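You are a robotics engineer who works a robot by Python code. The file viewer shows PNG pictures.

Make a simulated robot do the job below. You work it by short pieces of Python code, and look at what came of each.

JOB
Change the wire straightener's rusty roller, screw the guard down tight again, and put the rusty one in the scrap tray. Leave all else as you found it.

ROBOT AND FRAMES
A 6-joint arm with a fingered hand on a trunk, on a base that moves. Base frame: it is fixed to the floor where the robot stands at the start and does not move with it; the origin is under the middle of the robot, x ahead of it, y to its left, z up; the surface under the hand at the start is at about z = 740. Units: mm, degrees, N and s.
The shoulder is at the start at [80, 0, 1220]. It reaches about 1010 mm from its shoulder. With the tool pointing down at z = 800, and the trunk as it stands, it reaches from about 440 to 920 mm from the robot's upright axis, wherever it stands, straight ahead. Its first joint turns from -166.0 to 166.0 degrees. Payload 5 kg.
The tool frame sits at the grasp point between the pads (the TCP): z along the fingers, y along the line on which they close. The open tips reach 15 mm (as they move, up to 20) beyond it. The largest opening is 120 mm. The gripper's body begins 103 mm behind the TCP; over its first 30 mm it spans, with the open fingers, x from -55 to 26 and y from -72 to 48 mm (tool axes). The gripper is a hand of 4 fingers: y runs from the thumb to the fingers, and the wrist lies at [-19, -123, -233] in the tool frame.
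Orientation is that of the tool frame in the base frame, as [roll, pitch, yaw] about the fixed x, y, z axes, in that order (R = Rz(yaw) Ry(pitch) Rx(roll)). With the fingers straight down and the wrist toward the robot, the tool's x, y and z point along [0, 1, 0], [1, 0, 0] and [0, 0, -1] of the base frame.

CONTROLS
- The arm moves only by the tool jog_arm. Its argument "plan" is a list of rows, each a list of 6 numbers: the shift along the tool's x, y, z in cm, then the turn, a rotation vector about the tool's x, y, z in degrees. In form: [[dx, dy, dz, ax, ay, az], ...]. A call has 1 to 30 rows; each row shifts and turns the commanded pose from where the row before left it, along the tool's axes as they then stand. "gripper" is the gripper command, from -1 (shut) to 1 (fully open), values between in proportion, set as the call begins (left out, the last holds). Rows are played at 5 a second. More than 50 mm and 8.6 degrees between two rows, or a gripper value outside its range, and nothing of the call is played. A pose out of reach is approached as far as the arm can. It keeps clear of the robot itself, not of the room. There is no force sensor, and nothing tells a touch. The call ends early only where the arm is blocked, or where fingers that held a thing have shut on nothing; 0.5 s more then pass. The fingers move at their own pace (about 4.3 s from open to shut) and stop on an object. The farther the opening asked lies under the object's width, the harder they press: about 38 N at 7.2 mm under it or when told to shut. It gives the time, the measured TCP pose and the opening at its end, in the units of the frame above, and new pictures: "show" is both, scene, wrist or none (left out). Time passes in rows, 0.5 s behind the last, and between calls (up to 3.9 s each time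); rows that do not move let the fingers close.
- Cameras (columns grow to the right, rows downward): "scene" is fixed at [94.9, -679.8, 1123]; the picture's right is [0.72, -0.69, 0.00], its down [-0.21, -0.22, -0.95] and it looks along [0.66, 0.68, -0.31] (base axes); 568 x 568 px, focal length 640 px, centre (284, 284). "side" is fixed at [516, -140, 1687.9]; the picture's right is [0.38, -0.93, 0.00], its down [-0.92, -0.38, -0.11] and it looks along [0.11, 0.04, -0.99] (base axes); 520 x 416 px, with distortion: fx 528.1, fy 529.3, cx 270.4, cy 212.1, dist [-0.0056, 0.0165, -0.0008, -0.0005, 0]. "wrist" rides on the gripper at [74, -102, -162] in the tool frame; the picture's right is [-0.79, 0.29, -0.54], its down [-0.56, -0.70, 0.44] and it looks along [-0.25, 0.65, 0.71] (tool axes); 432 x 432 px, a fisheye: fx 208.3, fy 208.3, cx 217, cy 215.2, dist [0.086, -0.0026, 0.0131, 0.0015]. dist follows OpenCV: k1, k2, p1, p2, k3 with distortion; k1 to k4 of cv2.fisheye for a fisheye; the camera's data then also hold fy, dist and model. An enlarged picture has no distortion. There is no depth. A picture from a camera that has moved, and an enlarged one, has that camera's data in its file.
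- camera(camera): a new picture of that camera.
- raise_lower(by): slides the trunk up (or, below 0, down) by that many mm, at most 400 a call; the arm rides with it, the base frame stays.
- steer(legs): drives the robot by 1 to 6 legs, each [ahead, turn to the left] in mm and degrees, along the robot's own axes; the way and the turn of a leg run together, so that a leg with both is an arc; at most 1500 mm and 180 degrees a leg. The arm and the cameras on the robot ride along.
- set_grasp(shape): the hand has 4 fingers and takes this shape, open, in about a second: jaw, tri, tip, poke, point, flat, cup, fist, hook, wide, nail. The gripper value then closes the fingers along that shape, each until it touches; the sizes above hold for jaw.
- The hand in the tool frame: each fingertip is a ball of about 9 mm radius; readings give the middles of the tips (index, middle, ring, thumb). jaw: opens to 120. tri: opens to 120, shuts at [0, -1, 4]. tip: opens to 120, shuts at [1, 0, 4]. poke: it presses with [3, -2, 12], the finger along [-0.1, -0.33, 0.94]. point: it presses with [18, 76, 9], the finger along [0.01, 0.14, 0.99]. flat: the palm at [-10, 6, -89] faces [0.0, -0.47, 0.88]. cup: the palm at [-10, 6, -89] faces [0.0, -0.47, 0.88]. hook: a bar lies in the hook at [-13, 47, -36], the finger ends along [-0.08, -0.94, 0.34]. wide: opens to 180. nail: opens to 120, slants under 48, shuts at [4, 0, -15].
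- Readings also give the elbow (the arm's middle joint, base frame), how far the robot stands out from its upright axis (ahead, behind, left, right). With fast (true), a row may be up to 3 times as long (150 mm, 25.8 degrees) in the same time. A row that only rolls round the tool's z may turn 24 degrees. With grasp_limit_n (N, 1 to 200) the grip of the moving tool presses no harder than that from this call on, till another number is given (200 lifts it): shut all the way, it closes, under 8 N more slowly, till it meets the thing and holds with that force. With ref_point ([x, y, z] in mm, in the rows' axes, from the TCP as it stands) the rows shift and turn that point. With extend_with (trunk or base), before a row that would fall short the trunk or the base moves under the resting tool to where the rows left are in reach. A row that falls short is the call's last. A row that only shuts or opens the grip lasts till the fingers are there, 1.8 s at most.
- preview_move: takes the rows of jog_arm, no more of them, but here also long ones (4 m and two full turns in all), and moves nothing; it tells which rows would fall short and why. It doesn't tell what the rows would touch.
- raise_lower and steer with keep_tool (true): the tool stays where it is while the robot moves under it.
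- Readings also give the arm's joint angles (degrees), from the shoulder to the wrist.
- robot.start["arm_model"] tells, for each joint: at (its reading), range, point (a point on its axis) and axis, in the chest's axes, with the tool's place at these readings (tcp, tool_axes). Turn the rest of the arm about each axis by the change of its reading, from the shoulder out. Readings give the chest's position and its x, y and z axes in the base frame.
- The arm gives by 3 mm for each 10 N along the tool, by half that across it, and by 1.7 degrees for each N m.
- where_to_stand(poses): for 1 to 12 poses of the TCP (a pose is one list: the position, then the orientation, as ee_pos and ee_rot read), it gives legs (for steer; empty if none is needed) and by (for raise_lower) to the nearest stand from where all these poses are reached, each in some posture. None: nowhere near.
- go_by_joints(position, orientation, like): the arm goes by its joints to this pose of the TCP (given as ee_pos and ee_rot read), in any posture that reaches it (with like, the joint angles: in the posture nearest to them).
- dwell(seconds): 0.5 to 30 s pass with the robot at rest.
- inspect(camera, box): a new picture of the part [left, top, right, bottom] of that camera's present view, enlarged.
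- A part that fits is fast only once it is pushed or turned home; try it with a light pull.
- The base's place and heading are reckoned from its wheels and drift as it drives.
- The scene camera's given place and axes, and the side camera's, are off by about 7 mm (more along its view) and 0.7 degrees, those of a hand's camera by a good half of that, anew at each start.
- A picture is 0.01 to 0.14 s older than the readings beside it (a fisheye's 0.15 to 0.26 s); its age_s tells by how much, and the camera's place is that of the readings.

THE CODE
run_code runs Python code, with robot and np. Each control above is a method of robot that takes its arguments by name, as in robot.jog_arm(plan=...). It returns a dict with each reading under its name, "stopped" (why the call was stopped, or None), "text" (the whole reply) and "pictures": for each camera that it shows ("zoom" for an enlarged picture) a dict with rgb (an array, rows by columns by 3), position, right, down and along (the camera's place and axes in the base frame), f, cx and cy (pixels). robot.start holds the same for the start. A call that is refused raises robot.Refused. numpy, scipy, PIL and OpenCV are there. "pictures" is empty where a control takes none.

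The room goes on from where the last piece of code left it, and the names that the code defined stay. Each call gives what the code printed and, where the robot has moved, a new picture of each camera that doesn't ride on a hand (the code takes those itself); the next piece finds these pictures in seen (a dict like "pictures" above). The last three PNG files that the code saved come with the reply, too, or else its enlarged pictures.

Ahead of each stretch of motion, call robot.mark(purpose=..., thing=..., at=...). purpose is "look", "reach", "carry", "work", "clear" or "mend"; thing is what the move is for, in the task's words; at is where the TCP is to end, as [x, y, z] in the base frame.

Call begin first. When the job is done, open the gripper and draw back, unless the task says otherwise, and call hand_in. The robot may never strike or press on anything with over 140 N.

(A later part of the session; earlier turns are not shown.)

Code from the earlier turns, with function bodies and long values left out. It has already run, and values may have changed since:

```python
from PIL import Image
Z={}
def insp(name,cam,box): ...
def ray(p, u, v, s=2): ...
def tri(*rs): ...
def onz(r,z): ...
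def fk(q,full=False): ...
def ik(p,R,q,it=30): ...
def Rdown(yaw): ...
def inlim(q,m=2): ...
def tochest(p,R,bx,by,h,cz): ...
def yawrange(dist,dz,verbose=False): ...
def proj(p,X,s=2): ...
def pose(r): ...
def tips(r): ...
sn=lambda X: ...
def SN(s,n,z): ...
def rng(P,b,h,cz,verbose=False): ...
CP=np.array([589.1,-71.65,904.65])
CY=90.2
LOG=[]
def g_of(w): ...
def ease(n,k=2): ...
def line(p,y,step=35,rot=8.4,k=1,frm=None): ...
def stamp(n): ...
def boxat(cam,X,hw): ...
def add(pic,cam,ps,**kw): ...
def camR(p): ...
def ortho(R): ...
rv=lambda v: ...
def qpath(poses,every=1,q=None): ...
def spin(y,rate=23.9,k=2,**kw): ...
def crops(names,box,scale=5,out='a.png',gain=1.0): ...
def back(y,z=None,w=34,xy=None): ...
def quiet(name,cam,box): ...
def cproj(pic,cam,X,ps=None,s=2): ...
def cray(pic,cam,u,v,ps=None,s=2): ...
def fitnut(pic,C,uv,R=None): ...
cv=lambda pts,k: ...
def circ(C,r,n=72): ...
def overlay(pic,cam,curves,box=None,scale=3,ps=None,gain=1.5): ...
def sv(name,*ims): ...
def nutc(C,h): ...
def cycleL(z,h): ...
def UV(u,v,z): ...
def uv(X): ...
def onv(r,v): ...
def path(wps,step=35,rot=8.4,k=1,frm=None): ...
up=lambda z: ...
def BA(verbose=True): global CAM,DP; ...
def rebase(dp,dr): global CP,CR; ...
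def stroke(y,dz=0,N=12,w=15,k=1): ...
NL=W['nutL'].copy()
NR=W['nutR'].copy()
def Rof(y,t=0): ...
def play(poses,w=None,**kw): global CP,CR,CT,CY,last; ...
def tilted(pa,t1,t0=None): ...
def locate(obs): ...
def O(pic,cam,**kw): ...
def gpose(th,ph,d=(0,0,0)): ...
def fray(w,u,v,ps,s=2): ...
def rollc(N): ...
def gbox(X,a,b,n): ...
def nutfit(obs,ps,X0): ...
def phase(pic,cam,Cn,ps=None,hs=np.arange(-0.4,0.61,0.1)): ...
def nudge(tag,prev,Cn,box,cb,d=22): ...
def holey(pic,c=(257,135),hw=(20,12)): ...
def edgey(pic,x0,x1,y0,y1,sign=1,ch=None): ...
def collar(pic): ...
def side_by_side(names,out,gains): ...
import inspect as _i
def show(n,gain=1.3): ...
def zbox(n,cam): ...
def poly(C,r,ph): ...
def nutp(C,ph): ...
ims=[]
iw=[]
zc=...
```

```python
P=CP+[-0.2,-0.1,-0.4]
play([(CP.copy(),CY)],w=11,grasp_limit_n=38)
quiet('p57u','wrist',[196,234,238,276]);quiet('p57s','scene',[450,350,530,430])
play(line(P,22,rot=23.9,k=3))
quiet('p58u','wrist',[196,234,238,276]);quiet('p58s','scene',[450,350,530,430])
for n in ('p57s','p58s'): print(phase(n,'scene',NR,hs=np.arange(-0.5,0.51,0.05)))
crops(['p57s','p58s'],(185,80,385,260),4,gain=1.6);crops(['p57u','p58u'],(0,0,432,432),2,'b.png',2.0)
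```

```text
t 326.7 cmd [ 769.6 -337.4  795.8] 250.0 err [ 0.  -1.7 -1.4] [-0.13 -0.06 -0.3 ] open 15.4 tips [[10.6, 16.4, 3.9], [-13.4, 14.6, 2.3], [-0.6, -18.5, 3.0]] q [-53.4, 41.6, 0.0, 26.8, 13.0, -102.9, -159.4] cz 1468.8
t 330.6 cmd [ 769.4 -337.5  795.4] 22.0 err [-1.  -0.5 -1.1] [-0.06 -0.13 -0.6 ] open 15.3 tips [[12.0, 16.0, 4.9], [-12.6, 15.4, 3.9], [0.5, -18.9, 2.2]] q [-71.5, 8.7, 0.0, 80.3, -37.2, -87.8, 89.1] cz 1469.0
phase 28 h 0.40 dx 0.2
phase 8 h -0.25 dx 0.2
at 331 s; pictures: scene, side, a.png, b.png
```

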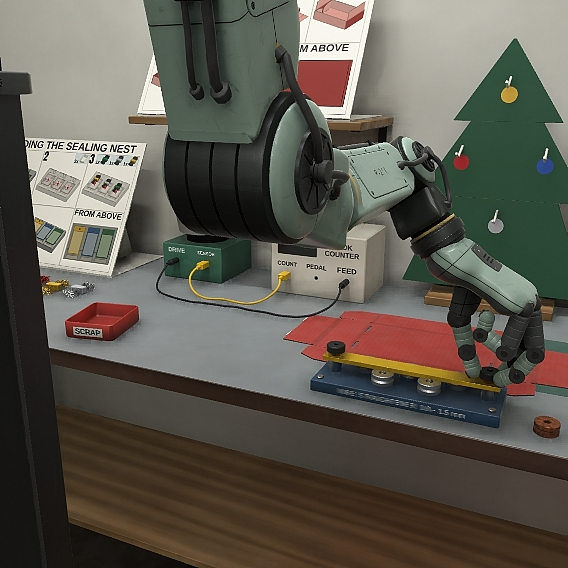

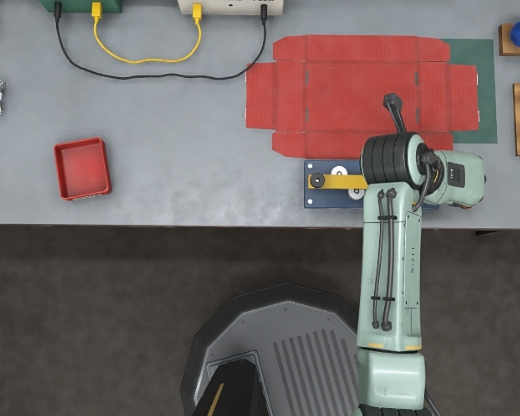

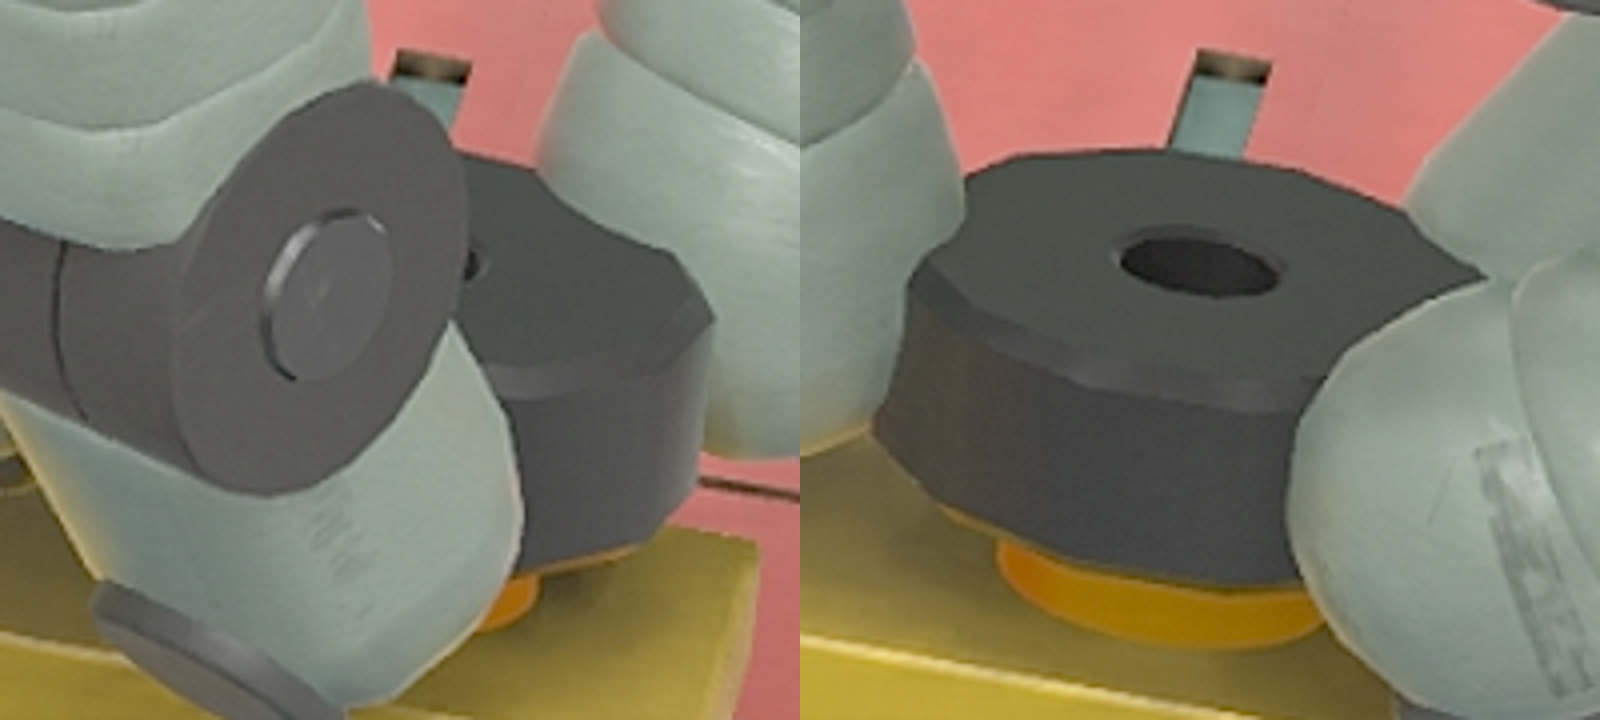

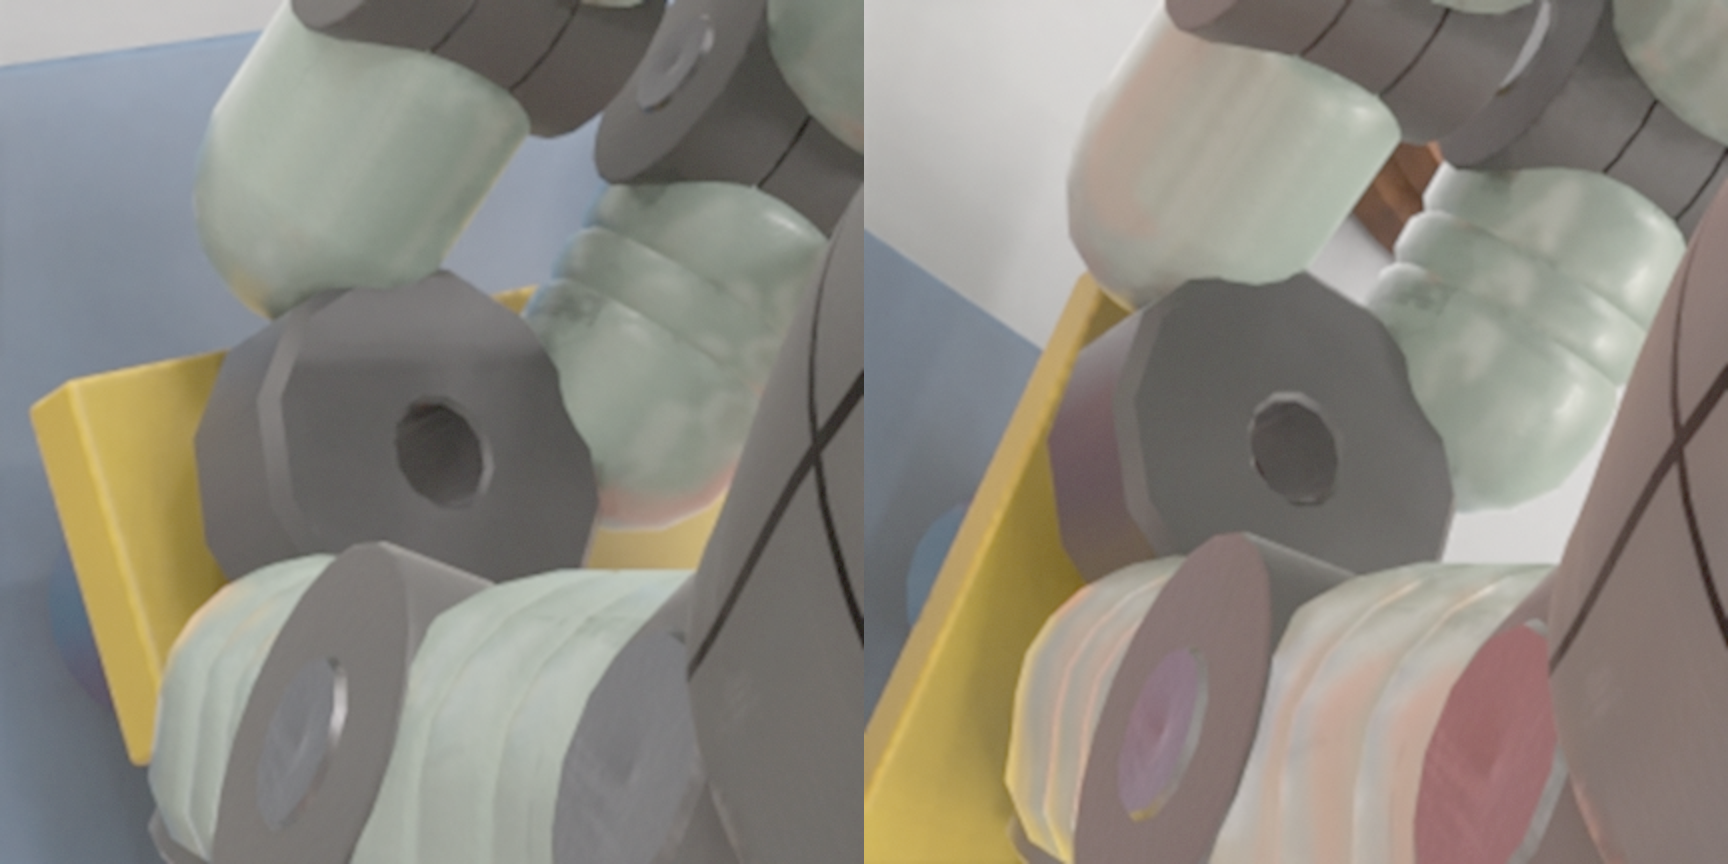

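```python
play([(CP.copy(),22-d) for d in (7,16,25,34,42)])
quiet('p59u','wrist',[196,234,238,276]);quiet('p59s','scene',[450,350,530,430])
print(phase('p59s','scene',NR,hs=np.arange(-0.6,0.21,0.05)))
crops(['p58s','p59s'],(185,80,385,260),4,gain=1.6);crops(['p58u','p59u'],(0,0,432,432),2,'b.png',2.0)
```

```text
t 332.1 cmd [ 769.4 -337.5  795.4] -20 err [-1.  -0.2 -1.1] [-0.43  0.27 -0.3 ] open 15.7 tips [[10.8, 15.2, 4.3], [-11.4, 15.7, 3.5], [-2.5, -19.2, 3.4]] q [-69.8, 23.4, 0.0, 59.1, -29.7, -105.5, 125.9] cz 1468.6
phase 4 h -0.25 dx 0.0
at 332 s; pictures: scene, side, a.png, b.png
```

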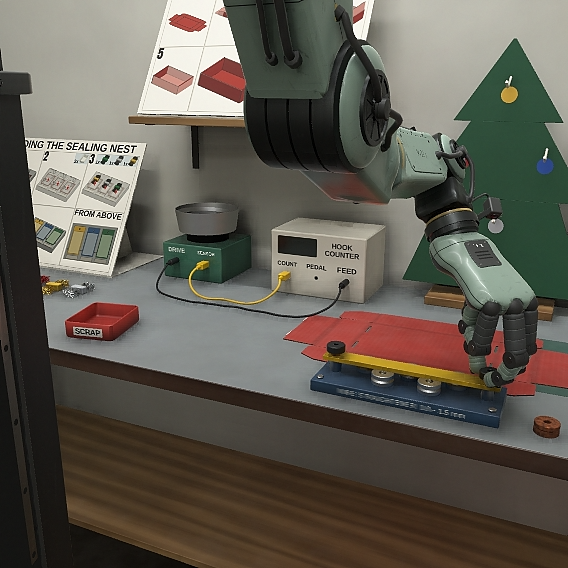

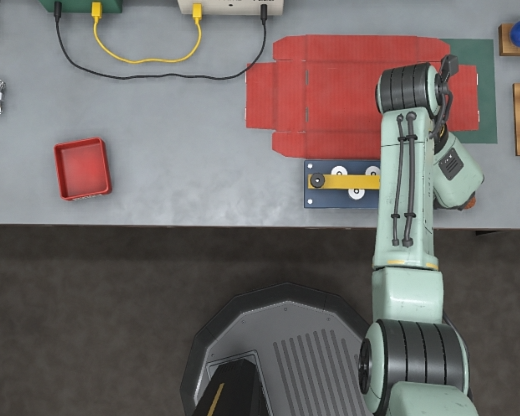

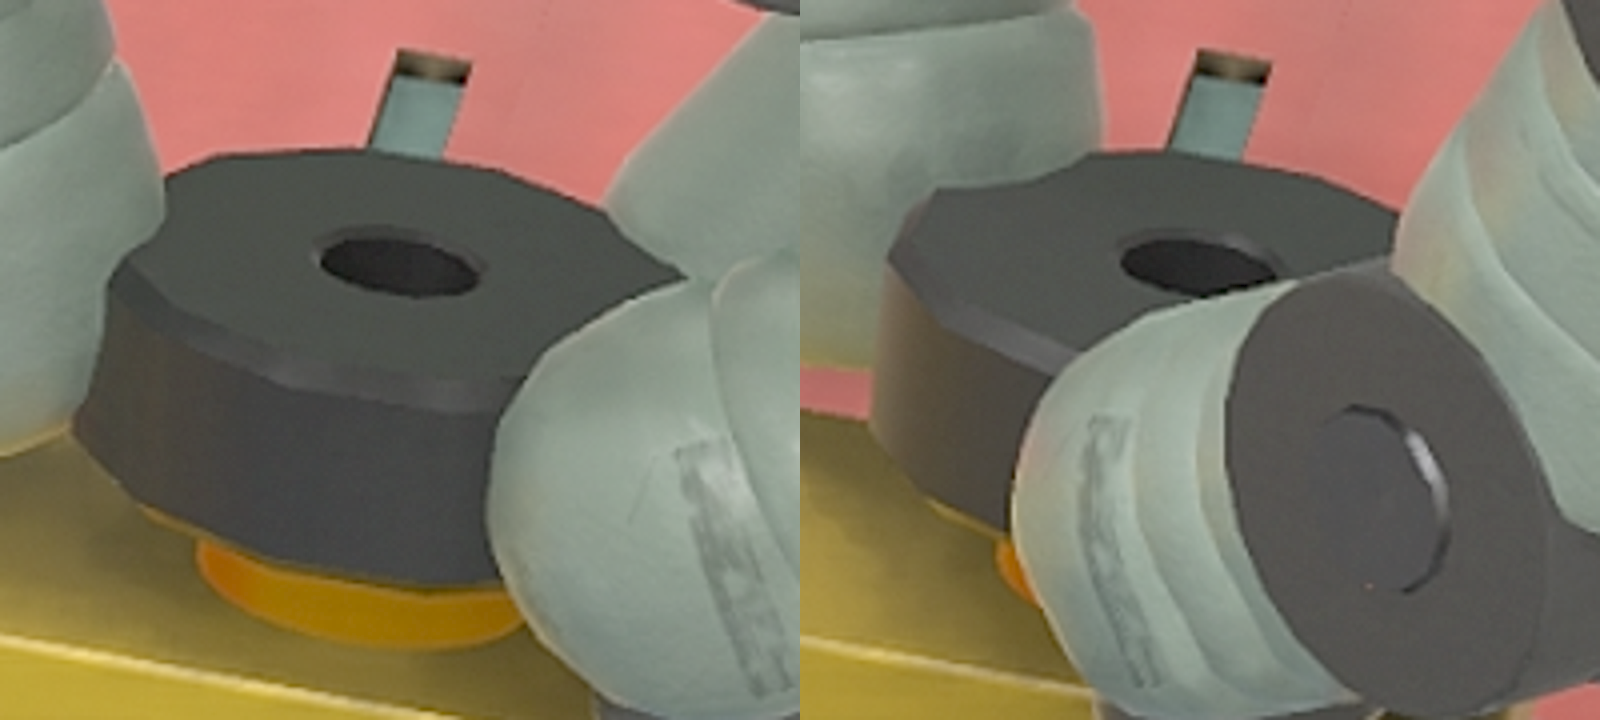

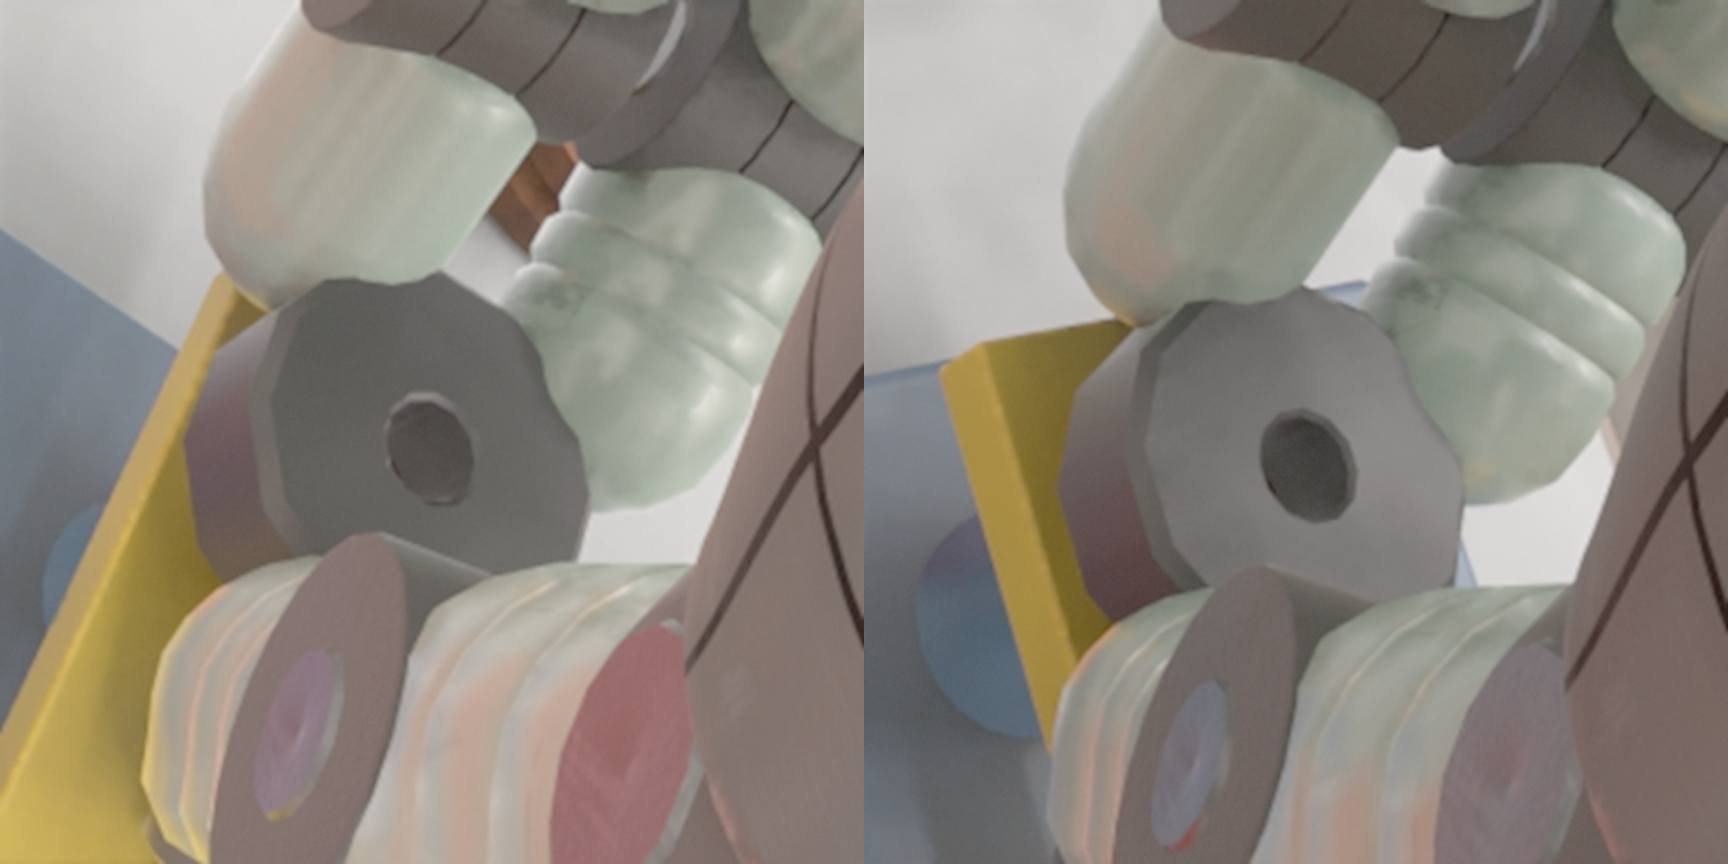

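```python
play([(CP.copy(),-20-d) for d in (6,14,22,29,34)])
quiet('p60u','wrist',[196,234,238,276]);quiet('p60s','scene',[450,350,530,430])
print(phase('p60s','scene',NR,hs=np.arange(-0.6,0.21,0.05)))
quiet('p60l','scene',[300,325,380,405]);print('left',phase('p60l','scene',NL,hs=np.arange(-0.6,0.21,0.05)))
crops(['p59u','p60u'],(0,0,432,432),2,'b.png',2.0)
insp('p60r','scene',[508,396,568,456])
insp('p60t','side',[33,130,133,210])
print([k for k in Z]);
for l in LOG:
    if 160<l[4]['time_s']<200: print(l[4]['time_s'],l[0],uv(l[0]),round(l[1],1),l[2],l[3],l[4]['opening'])
```

```text
t 333.6 cmd [ 769.4 -337.5  795.4] -54 err [-0.7 -2.2  0.1] [-0.32  0.27 -0.1 ] open 15.0 tips [[11.6, 14.2, 3.4], [-10.4, 16.5, 3.8], [-3.7, -20.7, 2.6]] q [-64.6, 34.8, 0.0, 39.5, -14.8, -108.8, 156.4] cz 1468.7
phase 10 h 0.10 dx -0.2
left phase 17 h -0.35 dx -0.2
p60r 6055.9 -2120.5 -1060.3 (568, 568, 3)
p60t 2745.1 1233.8 426.6 (417, 520, 3)
['scL', 'scM', 'scR', 'sdL', 'sdM', 'sdR', 'w0', 'scN', 'scT', 'f0', 'f1', 'f2', 'p1s', 'p1o', 'p1w', 'p2s', 'p2o', 'p2w', 'p3s', 'p3o', 'p3w', 'p3s2', 'p4w', 'p5s', 'p5o', 'p5w', 'p6s', 'p6o', 'p6w', 'p7s', 'p7w', 'p8s', 'p8w', 'p9s', 'p9w', 'cs', 'cw', 'p10s', 'studL', 'p10w', 'p11s', 'p11o', 'p11w', 'p12w', 'p12s', 'p13s', 'p13w', 'p13o', 'p14w', 'p14s', 'p14o', 'p14h', 'p14n', 'p15w', 'p15s', 'p16w', 'p16s', 'p17w', 'p17s', 'p17h', 'p17t', 'p17u', 'p18w', 'p18h', 'p18s', 'p19w', 'p20w', 'p20s', 'p21s', 'p21o', 'p21w', 'p22s', 'p22h', 'p22w', 'p23w', 'p23s', 'tray', 'p24s', 'pin', 'wsp', 'p25w', 'p25s', 'p26w', 'p27s', 'p27w', 'p27h', 'p28s', 'p28w', 'p29s', 'p29h', 'p29w', 'p30w', 'p31w', 'p31s', 'p31h', 'p31l', 'p31m', 'p32w', 'p32s', 'p32h', 'p33w', 'p33s', 'p34s', 'p34w', 'p35s', 'p35h', 'p35w', 'p36w', 'p37s', 'p37h', 'p37w', 'p37t', 'p37u',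 'p37v', 'p38u', 'p38w', 'p38s', 'p39u', 'p39w', 'p39s', 'p40s', 'p40v', 'p41s', 'p41u', 'p42u', 'p42s', 'p43u', 'p43s', 'p44u', 'p44s', 'p45u', 'p45s', 'p46u', 'p46s', 'p47u', 'p47s', 'p48s', 'p48h', 'p48w', 'p48l', 'p49v', 'p49u', 'p49h', 'p49t', 'p49w', 'p50w', 'p50t', 'p50h', 'p51v', 'p51t', 'p51h', 'p51w', 'p51u', 'p52v', 'p52t', 'p52h', 'p52w', 'p52u', 'p53s', 'p53u', 'p54a', 'p54wa', 'p54b', 'p54wb', 'p55a0', 'p55wa0', 'p55b0', 'p55wb0', 'p55a1', 'p55wa1', 'p55b1', 'p55wb1', 'p56a', 'p56wa', 'p57u', 'p57s', 'p58u', 'p58s', 'p59u', 'p59s', 'p60u', 'p60s', 'p60l', 'p60r', 'p60t']
160.6 [ 767.14 -333.93  778.5 ] [ -5.41  -0.88 778.5 ] 112.3 [ 0.06 -0.57 -2.7 ] [-0.08  0.18  0.32] 35.8
162.1 [ 767.14 -333.93  778.5 ] [ -5.41  -0.88 778.5 ] 112.3 [-0.04 -0.57 -2.5 ] [-0.08  0.18  0.32] 20.4
164.0 [ 766.38 -332.09  804.27] [ -7.4   -0.88 804.27] 112.3 [ 0.12 -0.91 -1.67] [-0.24  0.33  0.17] 19.8
166.4 [ 808.59 -310.68  776.97] [-11.21  46.3  776.97] 126.3 [-0.89 -2.62 -1.47] [-0.34  0.37  0.33] 19.8
168.5 [ 808.19 -311.88  803.17] [-10.25  45.47 803.17] 126.3 [ 0.51 -1.42 -0.27] [-0.48  0.15 -0.38] 32.8
172.0 [ 726.92 -279.98  792.8 ] [-70.57 -17.64 792.8 ] 11.3 [ 1.18 -0.32  1.6 ] [-0.22  0.06  0.02] 36.6
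173.2 [ 728.1  -279.75  770.8 ] [-70.34 -16.46 770.8 ] 11.3 [-0.1   1.55  1.3 ] [-0.2  -0.04  0.12] 36.6
174.7 [ 728.1  -279.75  770.8 ] [-70.34 -16.46 770.8 ] 11.3 [0.1  1.75 1.2 ] [-0.2  -0.04  0.12] 21.5
178.2 [ 770.76 -412.41  753.6 ] [ 68.59 -27.28 753.6 ] 11.3 [0.04 1.21 1.9 ] [-0.27 -0.16  0.02] 20.8
179.9 [ 770.76 -411.21  754.4 ] [ 67.48 -26.82 754.4 ] 11.3 [0.34 0.21 1.1 ] [-0.08 -0.09 -0.08] 43.1
182.3 [ 839.75 -409.91  755.  ] [ 92.43  37.51 755.  ] 11.3 [0.35 0.31 0.2 ] [0.2  0.04 0.02] 38.3
183.0 [ 840.75 -409.27  754.7 ] [ 92.22  38.68 754.7 ] 11.3 [-0.15  1.07  0.9 ] [0.27 0.16 0.02] 30.3
183.9 [ 840.75 -409.27  754.7 ] [ 92.22  38.68 754.7 ] 11.3 [-0.05  0.87  1.1 ] [0.2  0.04 0.02] 24.9
187.0 [ 728.39 -279.69  790.  ] [-70.28 -16.17 790.  ] 11.3 [-1.89  1.69  0.2 ] [0.16 0.24 0.02] 24.4
188.8 [ 729.99 -280.09  772.2 ] [-69.31 -14.84 772.2 ] 11.3 [-0.19  1.59  1.3 ] [0.26 0.25 0.02] 24.1
190.9 [ 727.92 -278.68  798.6 ] [-71.39 -16.22 798.6 ] 11.3 [-0.32 -2.72 -2.3 ] [-0.27 -0.16  0.02] 34.5
194.4 [ 807.91 -311.08  795.17] [-11.1   45.51 795.17] 126.2 [ 0.09 -2.32  0.33] [-0.42 -0.18 -0.06] 33.1
195.7 [ 807.91 -311.08  775.17] [-11.1   45.51 775.17] 126.2 [ 0.99  0.48 -0.97] [-0.38  0.1  -0.16] 33.0
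197.4 [ 807.91 -311.08  775.17] [-11.1   45.51 775.17] 126.2 [ 0.79  0.28 -1.37] [-0.26 -0.07 -0.06] 13.0
at 334 s; pictures: scene, side, b.png, p60r.png, p60t.png
```

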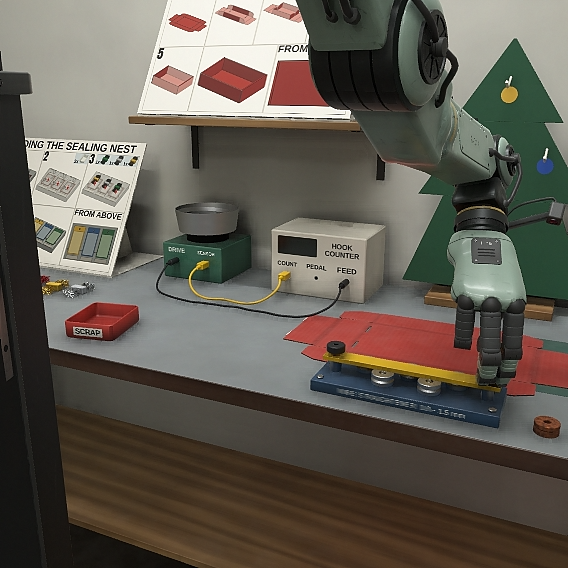

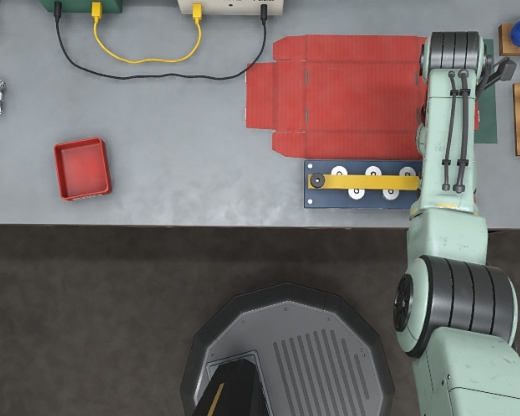

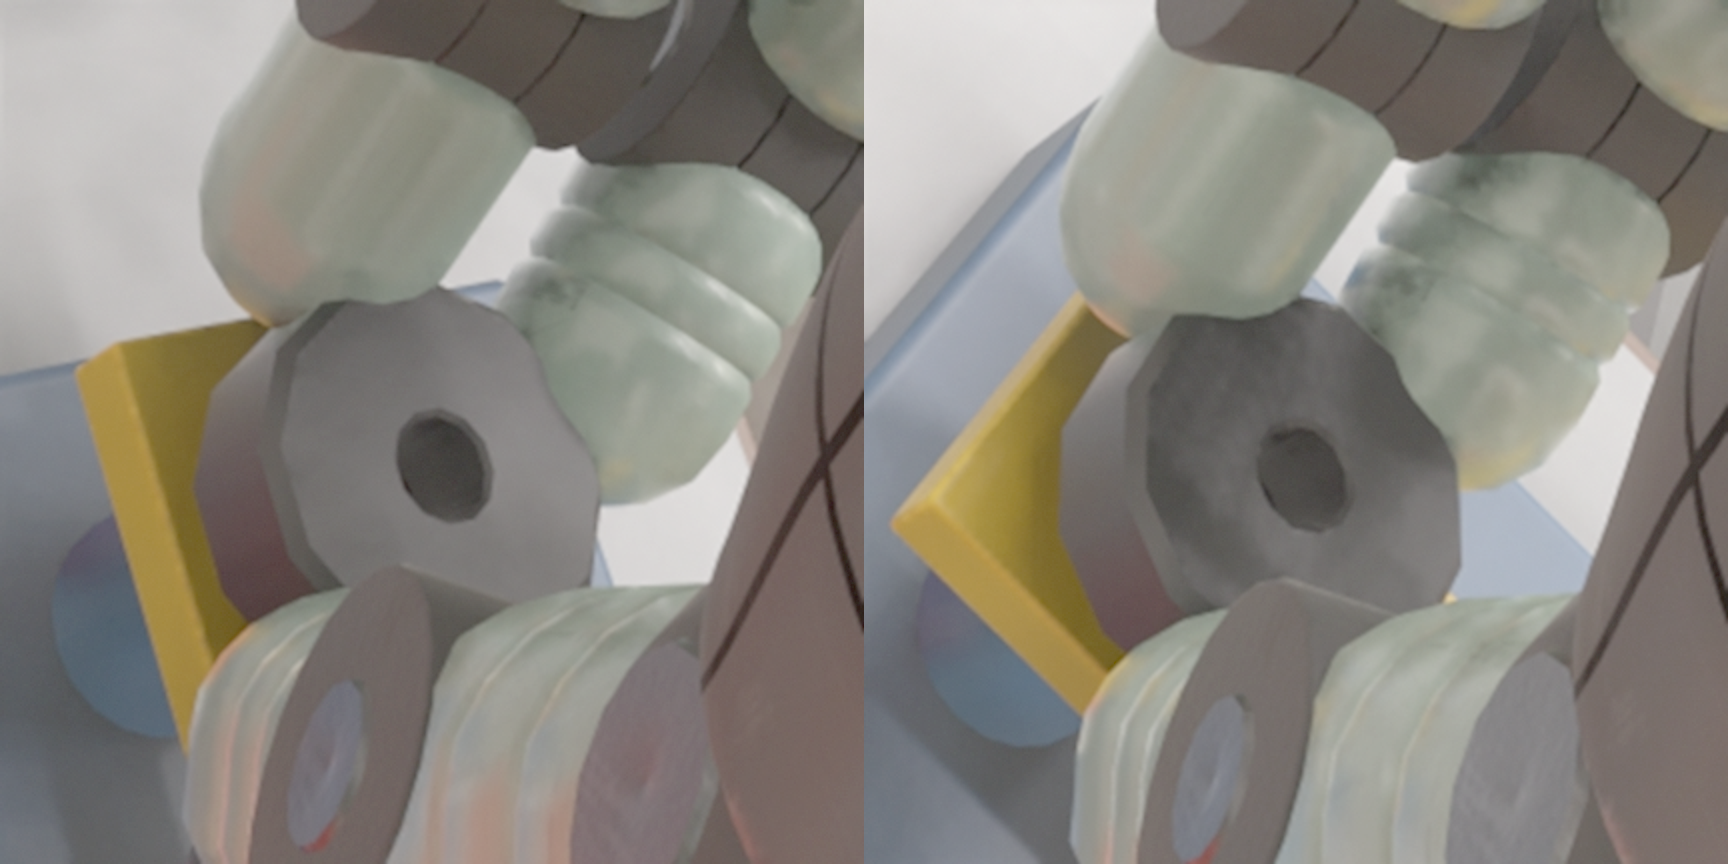

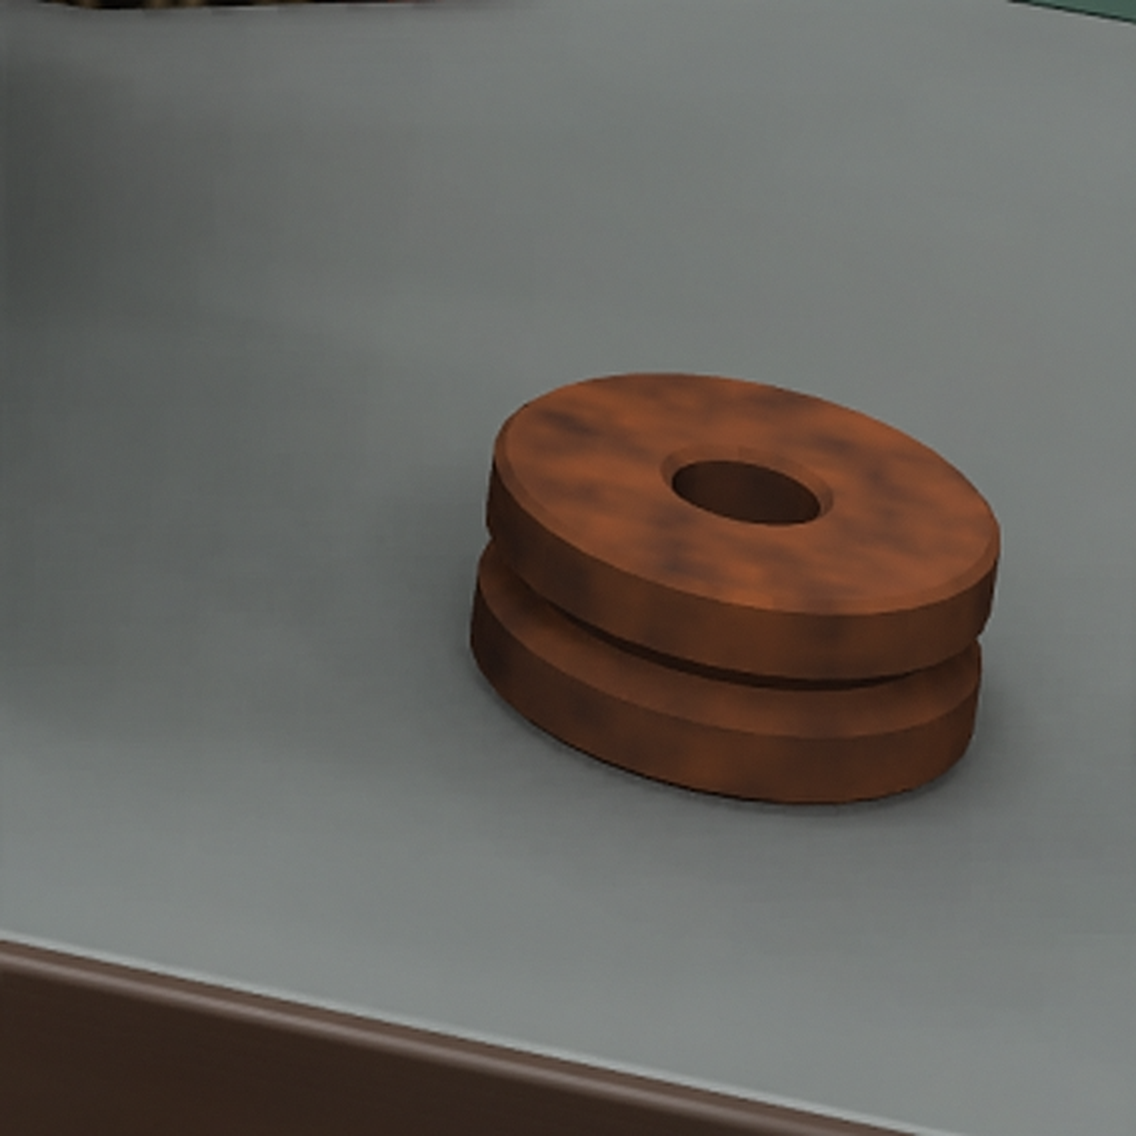

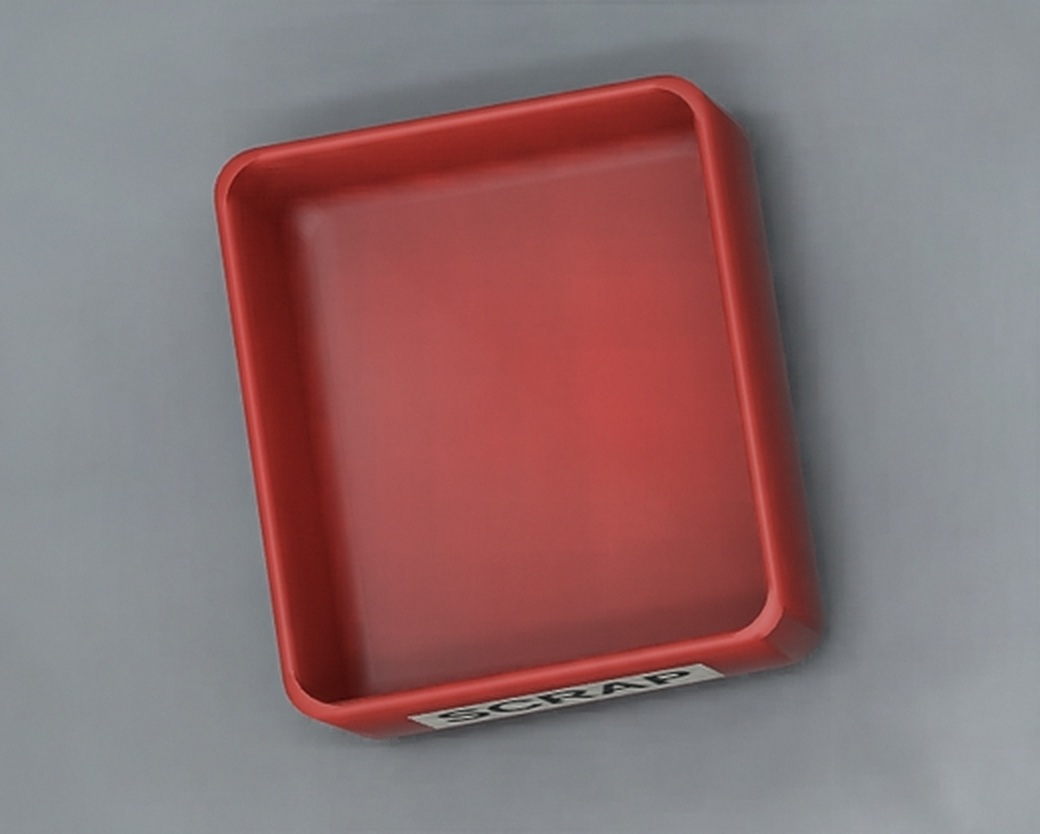

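```python
RU=onz(cray('p60r','scene',747,486),753.6) if len(_i.signature(onz).parameters)==2 else None;print(RU)
insp('p60T','scene',[58,277,148,367])
for n in ('p21s','p22s'): show(n)
```

```text
[ 770.69 -415.24  753.6 ]
p60T 4037.3 1426.3 44.2 (568, 568, 3)
at 334 s; pictures: p60T.png, v_p21s.png, v_p22s.png
```

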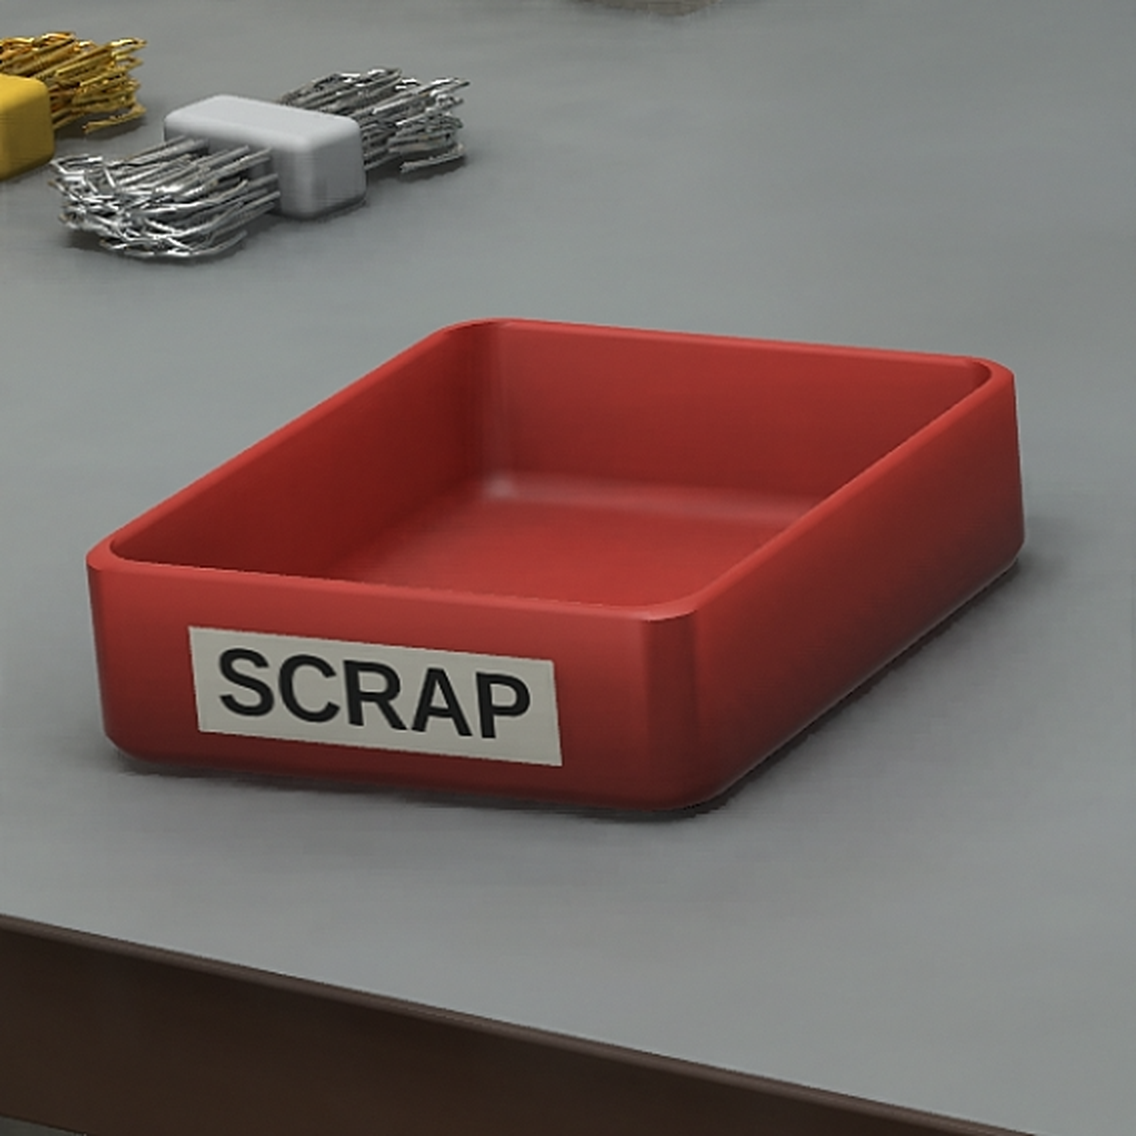

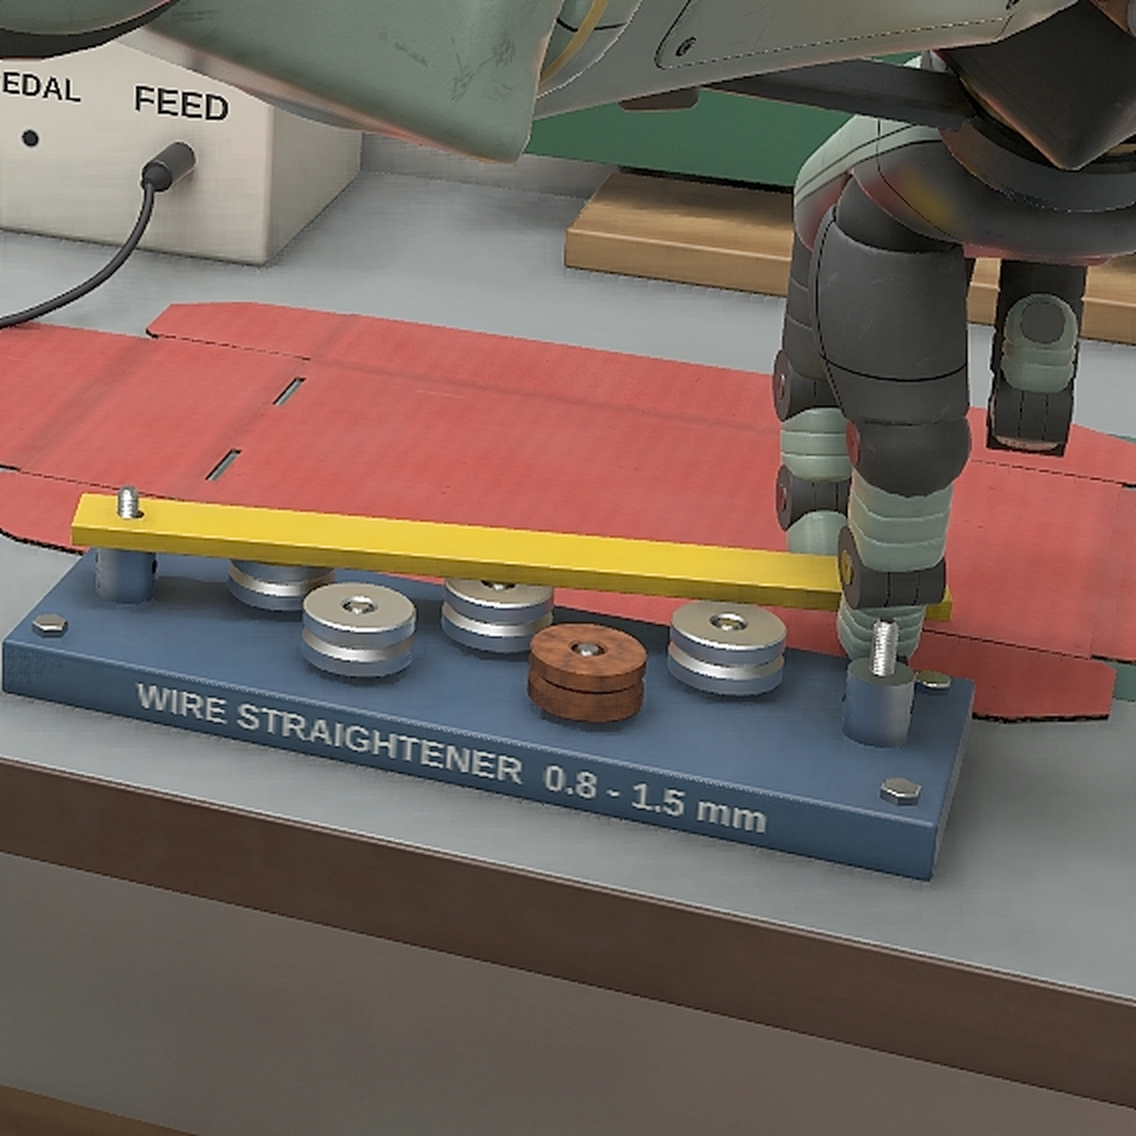

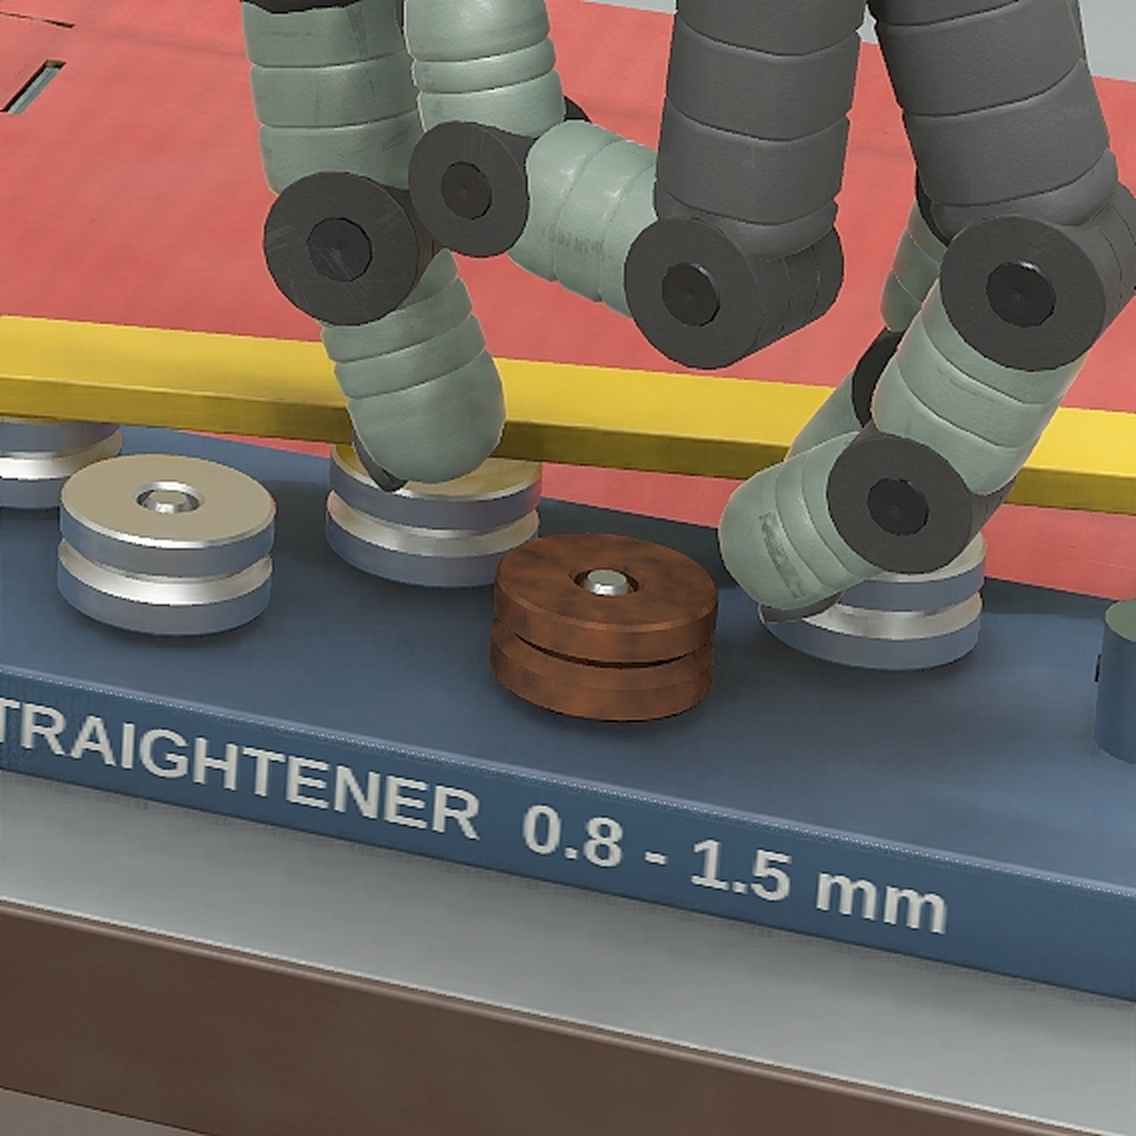

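```python
robot.mark(purpose='clear',thing='right thumb nut of the guard',at=[769.0,-338.0,815.0])
P0=CP.copy()
play([(P0,CY)],w=38)
quiet('p61a','scene',[450,350,530,430]);quiet('p61u','wrist',[189,228,243,282])
G=np.array([RU[0]+0.5,RU[1]+0.9,757.0])
robot.mark(purpose='reach',thing='rusty roller',at=[float(RU[0]),float(RU[1]),755.5])
pa=path([(P0+[0,0,19],-54),(P0+[0,-14,27],-47),(G+[0,9,62],-24),(G+[0,0,42],-20),(G+[0,0,15],-20),(G,-20)],step=20,rot=8,k=3)
for p in pa: print(p[0],round(p[1]))
qpath(pa,every=4)
play(tilted(pa,-2))
insp('p62r','scene',[498,386,568,456])
insp('p62w','wrist',[156,205,256,305])
insp('p62s','scene',[450,350,530,430])
print(phase('p62s','scene',NR,hs=np.arange(-0.6,0.21,0.05)))
```

```text
t 335.1 cmd [ 769.4 -337.5  795.4] -54 err [-2.  -0.6  0.8] [-0.18  0.24 -0.5 ] open 37.6 tips [[12.1, 27.2, 5.2], [-11.0, 28.4, 5.5], [-1.0, -29.8, 3.9]] q [-64.5, 34.8, 0.0, 39.8, -14.5, -109.0, 156.4] cz 1468.5
[ 769.4  -337.5   799.85] -54
[ 769.4  -337.5   808.74] -54
[ 769.4  -342.44  819.66] -51
[ 769.46 -357.26  822.36] -44
[ 770.   -373.71  821.94] -37
[ 770.74 -390.79  820.94] -30
[ 771.19 -407.37  817.68] -23
[ 771.19 -414.16  801.47] -20
[ 771.19 -414.34  783.69] -20
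[ 771.19 -414.34  770.34] -20
[ 771.19 -414.34  761.45] -20
[ 771.19 -414.34  757.  ] -20
[ 769.4  -337.5   799.85] -54 [ -64.68   34.41    0.     41.14  -14.7  -109.6   155.89] True
[ 769.4  -342.44  819.66] -51 [ -64.65   31.83    0.     49.24  -16.79 -114.24  151.68] False
[ 769.46 -357.26  822.36] -44 [ -64.41   28.99    0.     54.61  -21.25 -114.24  143.22] False
[ 770.   -373.71  821.94] -37 [ -63.84   26.28    0.     59.05  -25.35 -112.8   134.81] True
[ 771.19 -414.34  783.69] -20 [ -61.54   20.81    0.     61.2   -32.2  -100.48  118.72] True
[ 771.19 -414.34  757.  ] -20 [-61.54  22.36   0.    54.08 -31.78 -95.76 121.7 ] True
t 337.9 cmd [ 771.19 -414.34  757.  ] -20.0 err [ 0.21 -2.76  0.3 ] [-0.24  0.51 -0.5 ] open 38.0 tips [[12.1, 27.2, 5.2], [-11.0, 28.4, 5.5], [-1.0, -29.8, 3.9]] q [-62.2, 23.8, 0.0, 50.9, -33.2, -96.4, 123.3] cz 1468.5
p62r 5190.8 -1736.5 -827.7 (568, 568, 3)
p62w 842.9 264.6 42.1 (432, 432, 3)
p62s 4541.9 -1178.6 -468.6 (568, 568, 3)
phase 11 h -0.25 dx 0.2
at 338 s; pictures: scene, side, p62r.png, p62w.png, p62s.png
```

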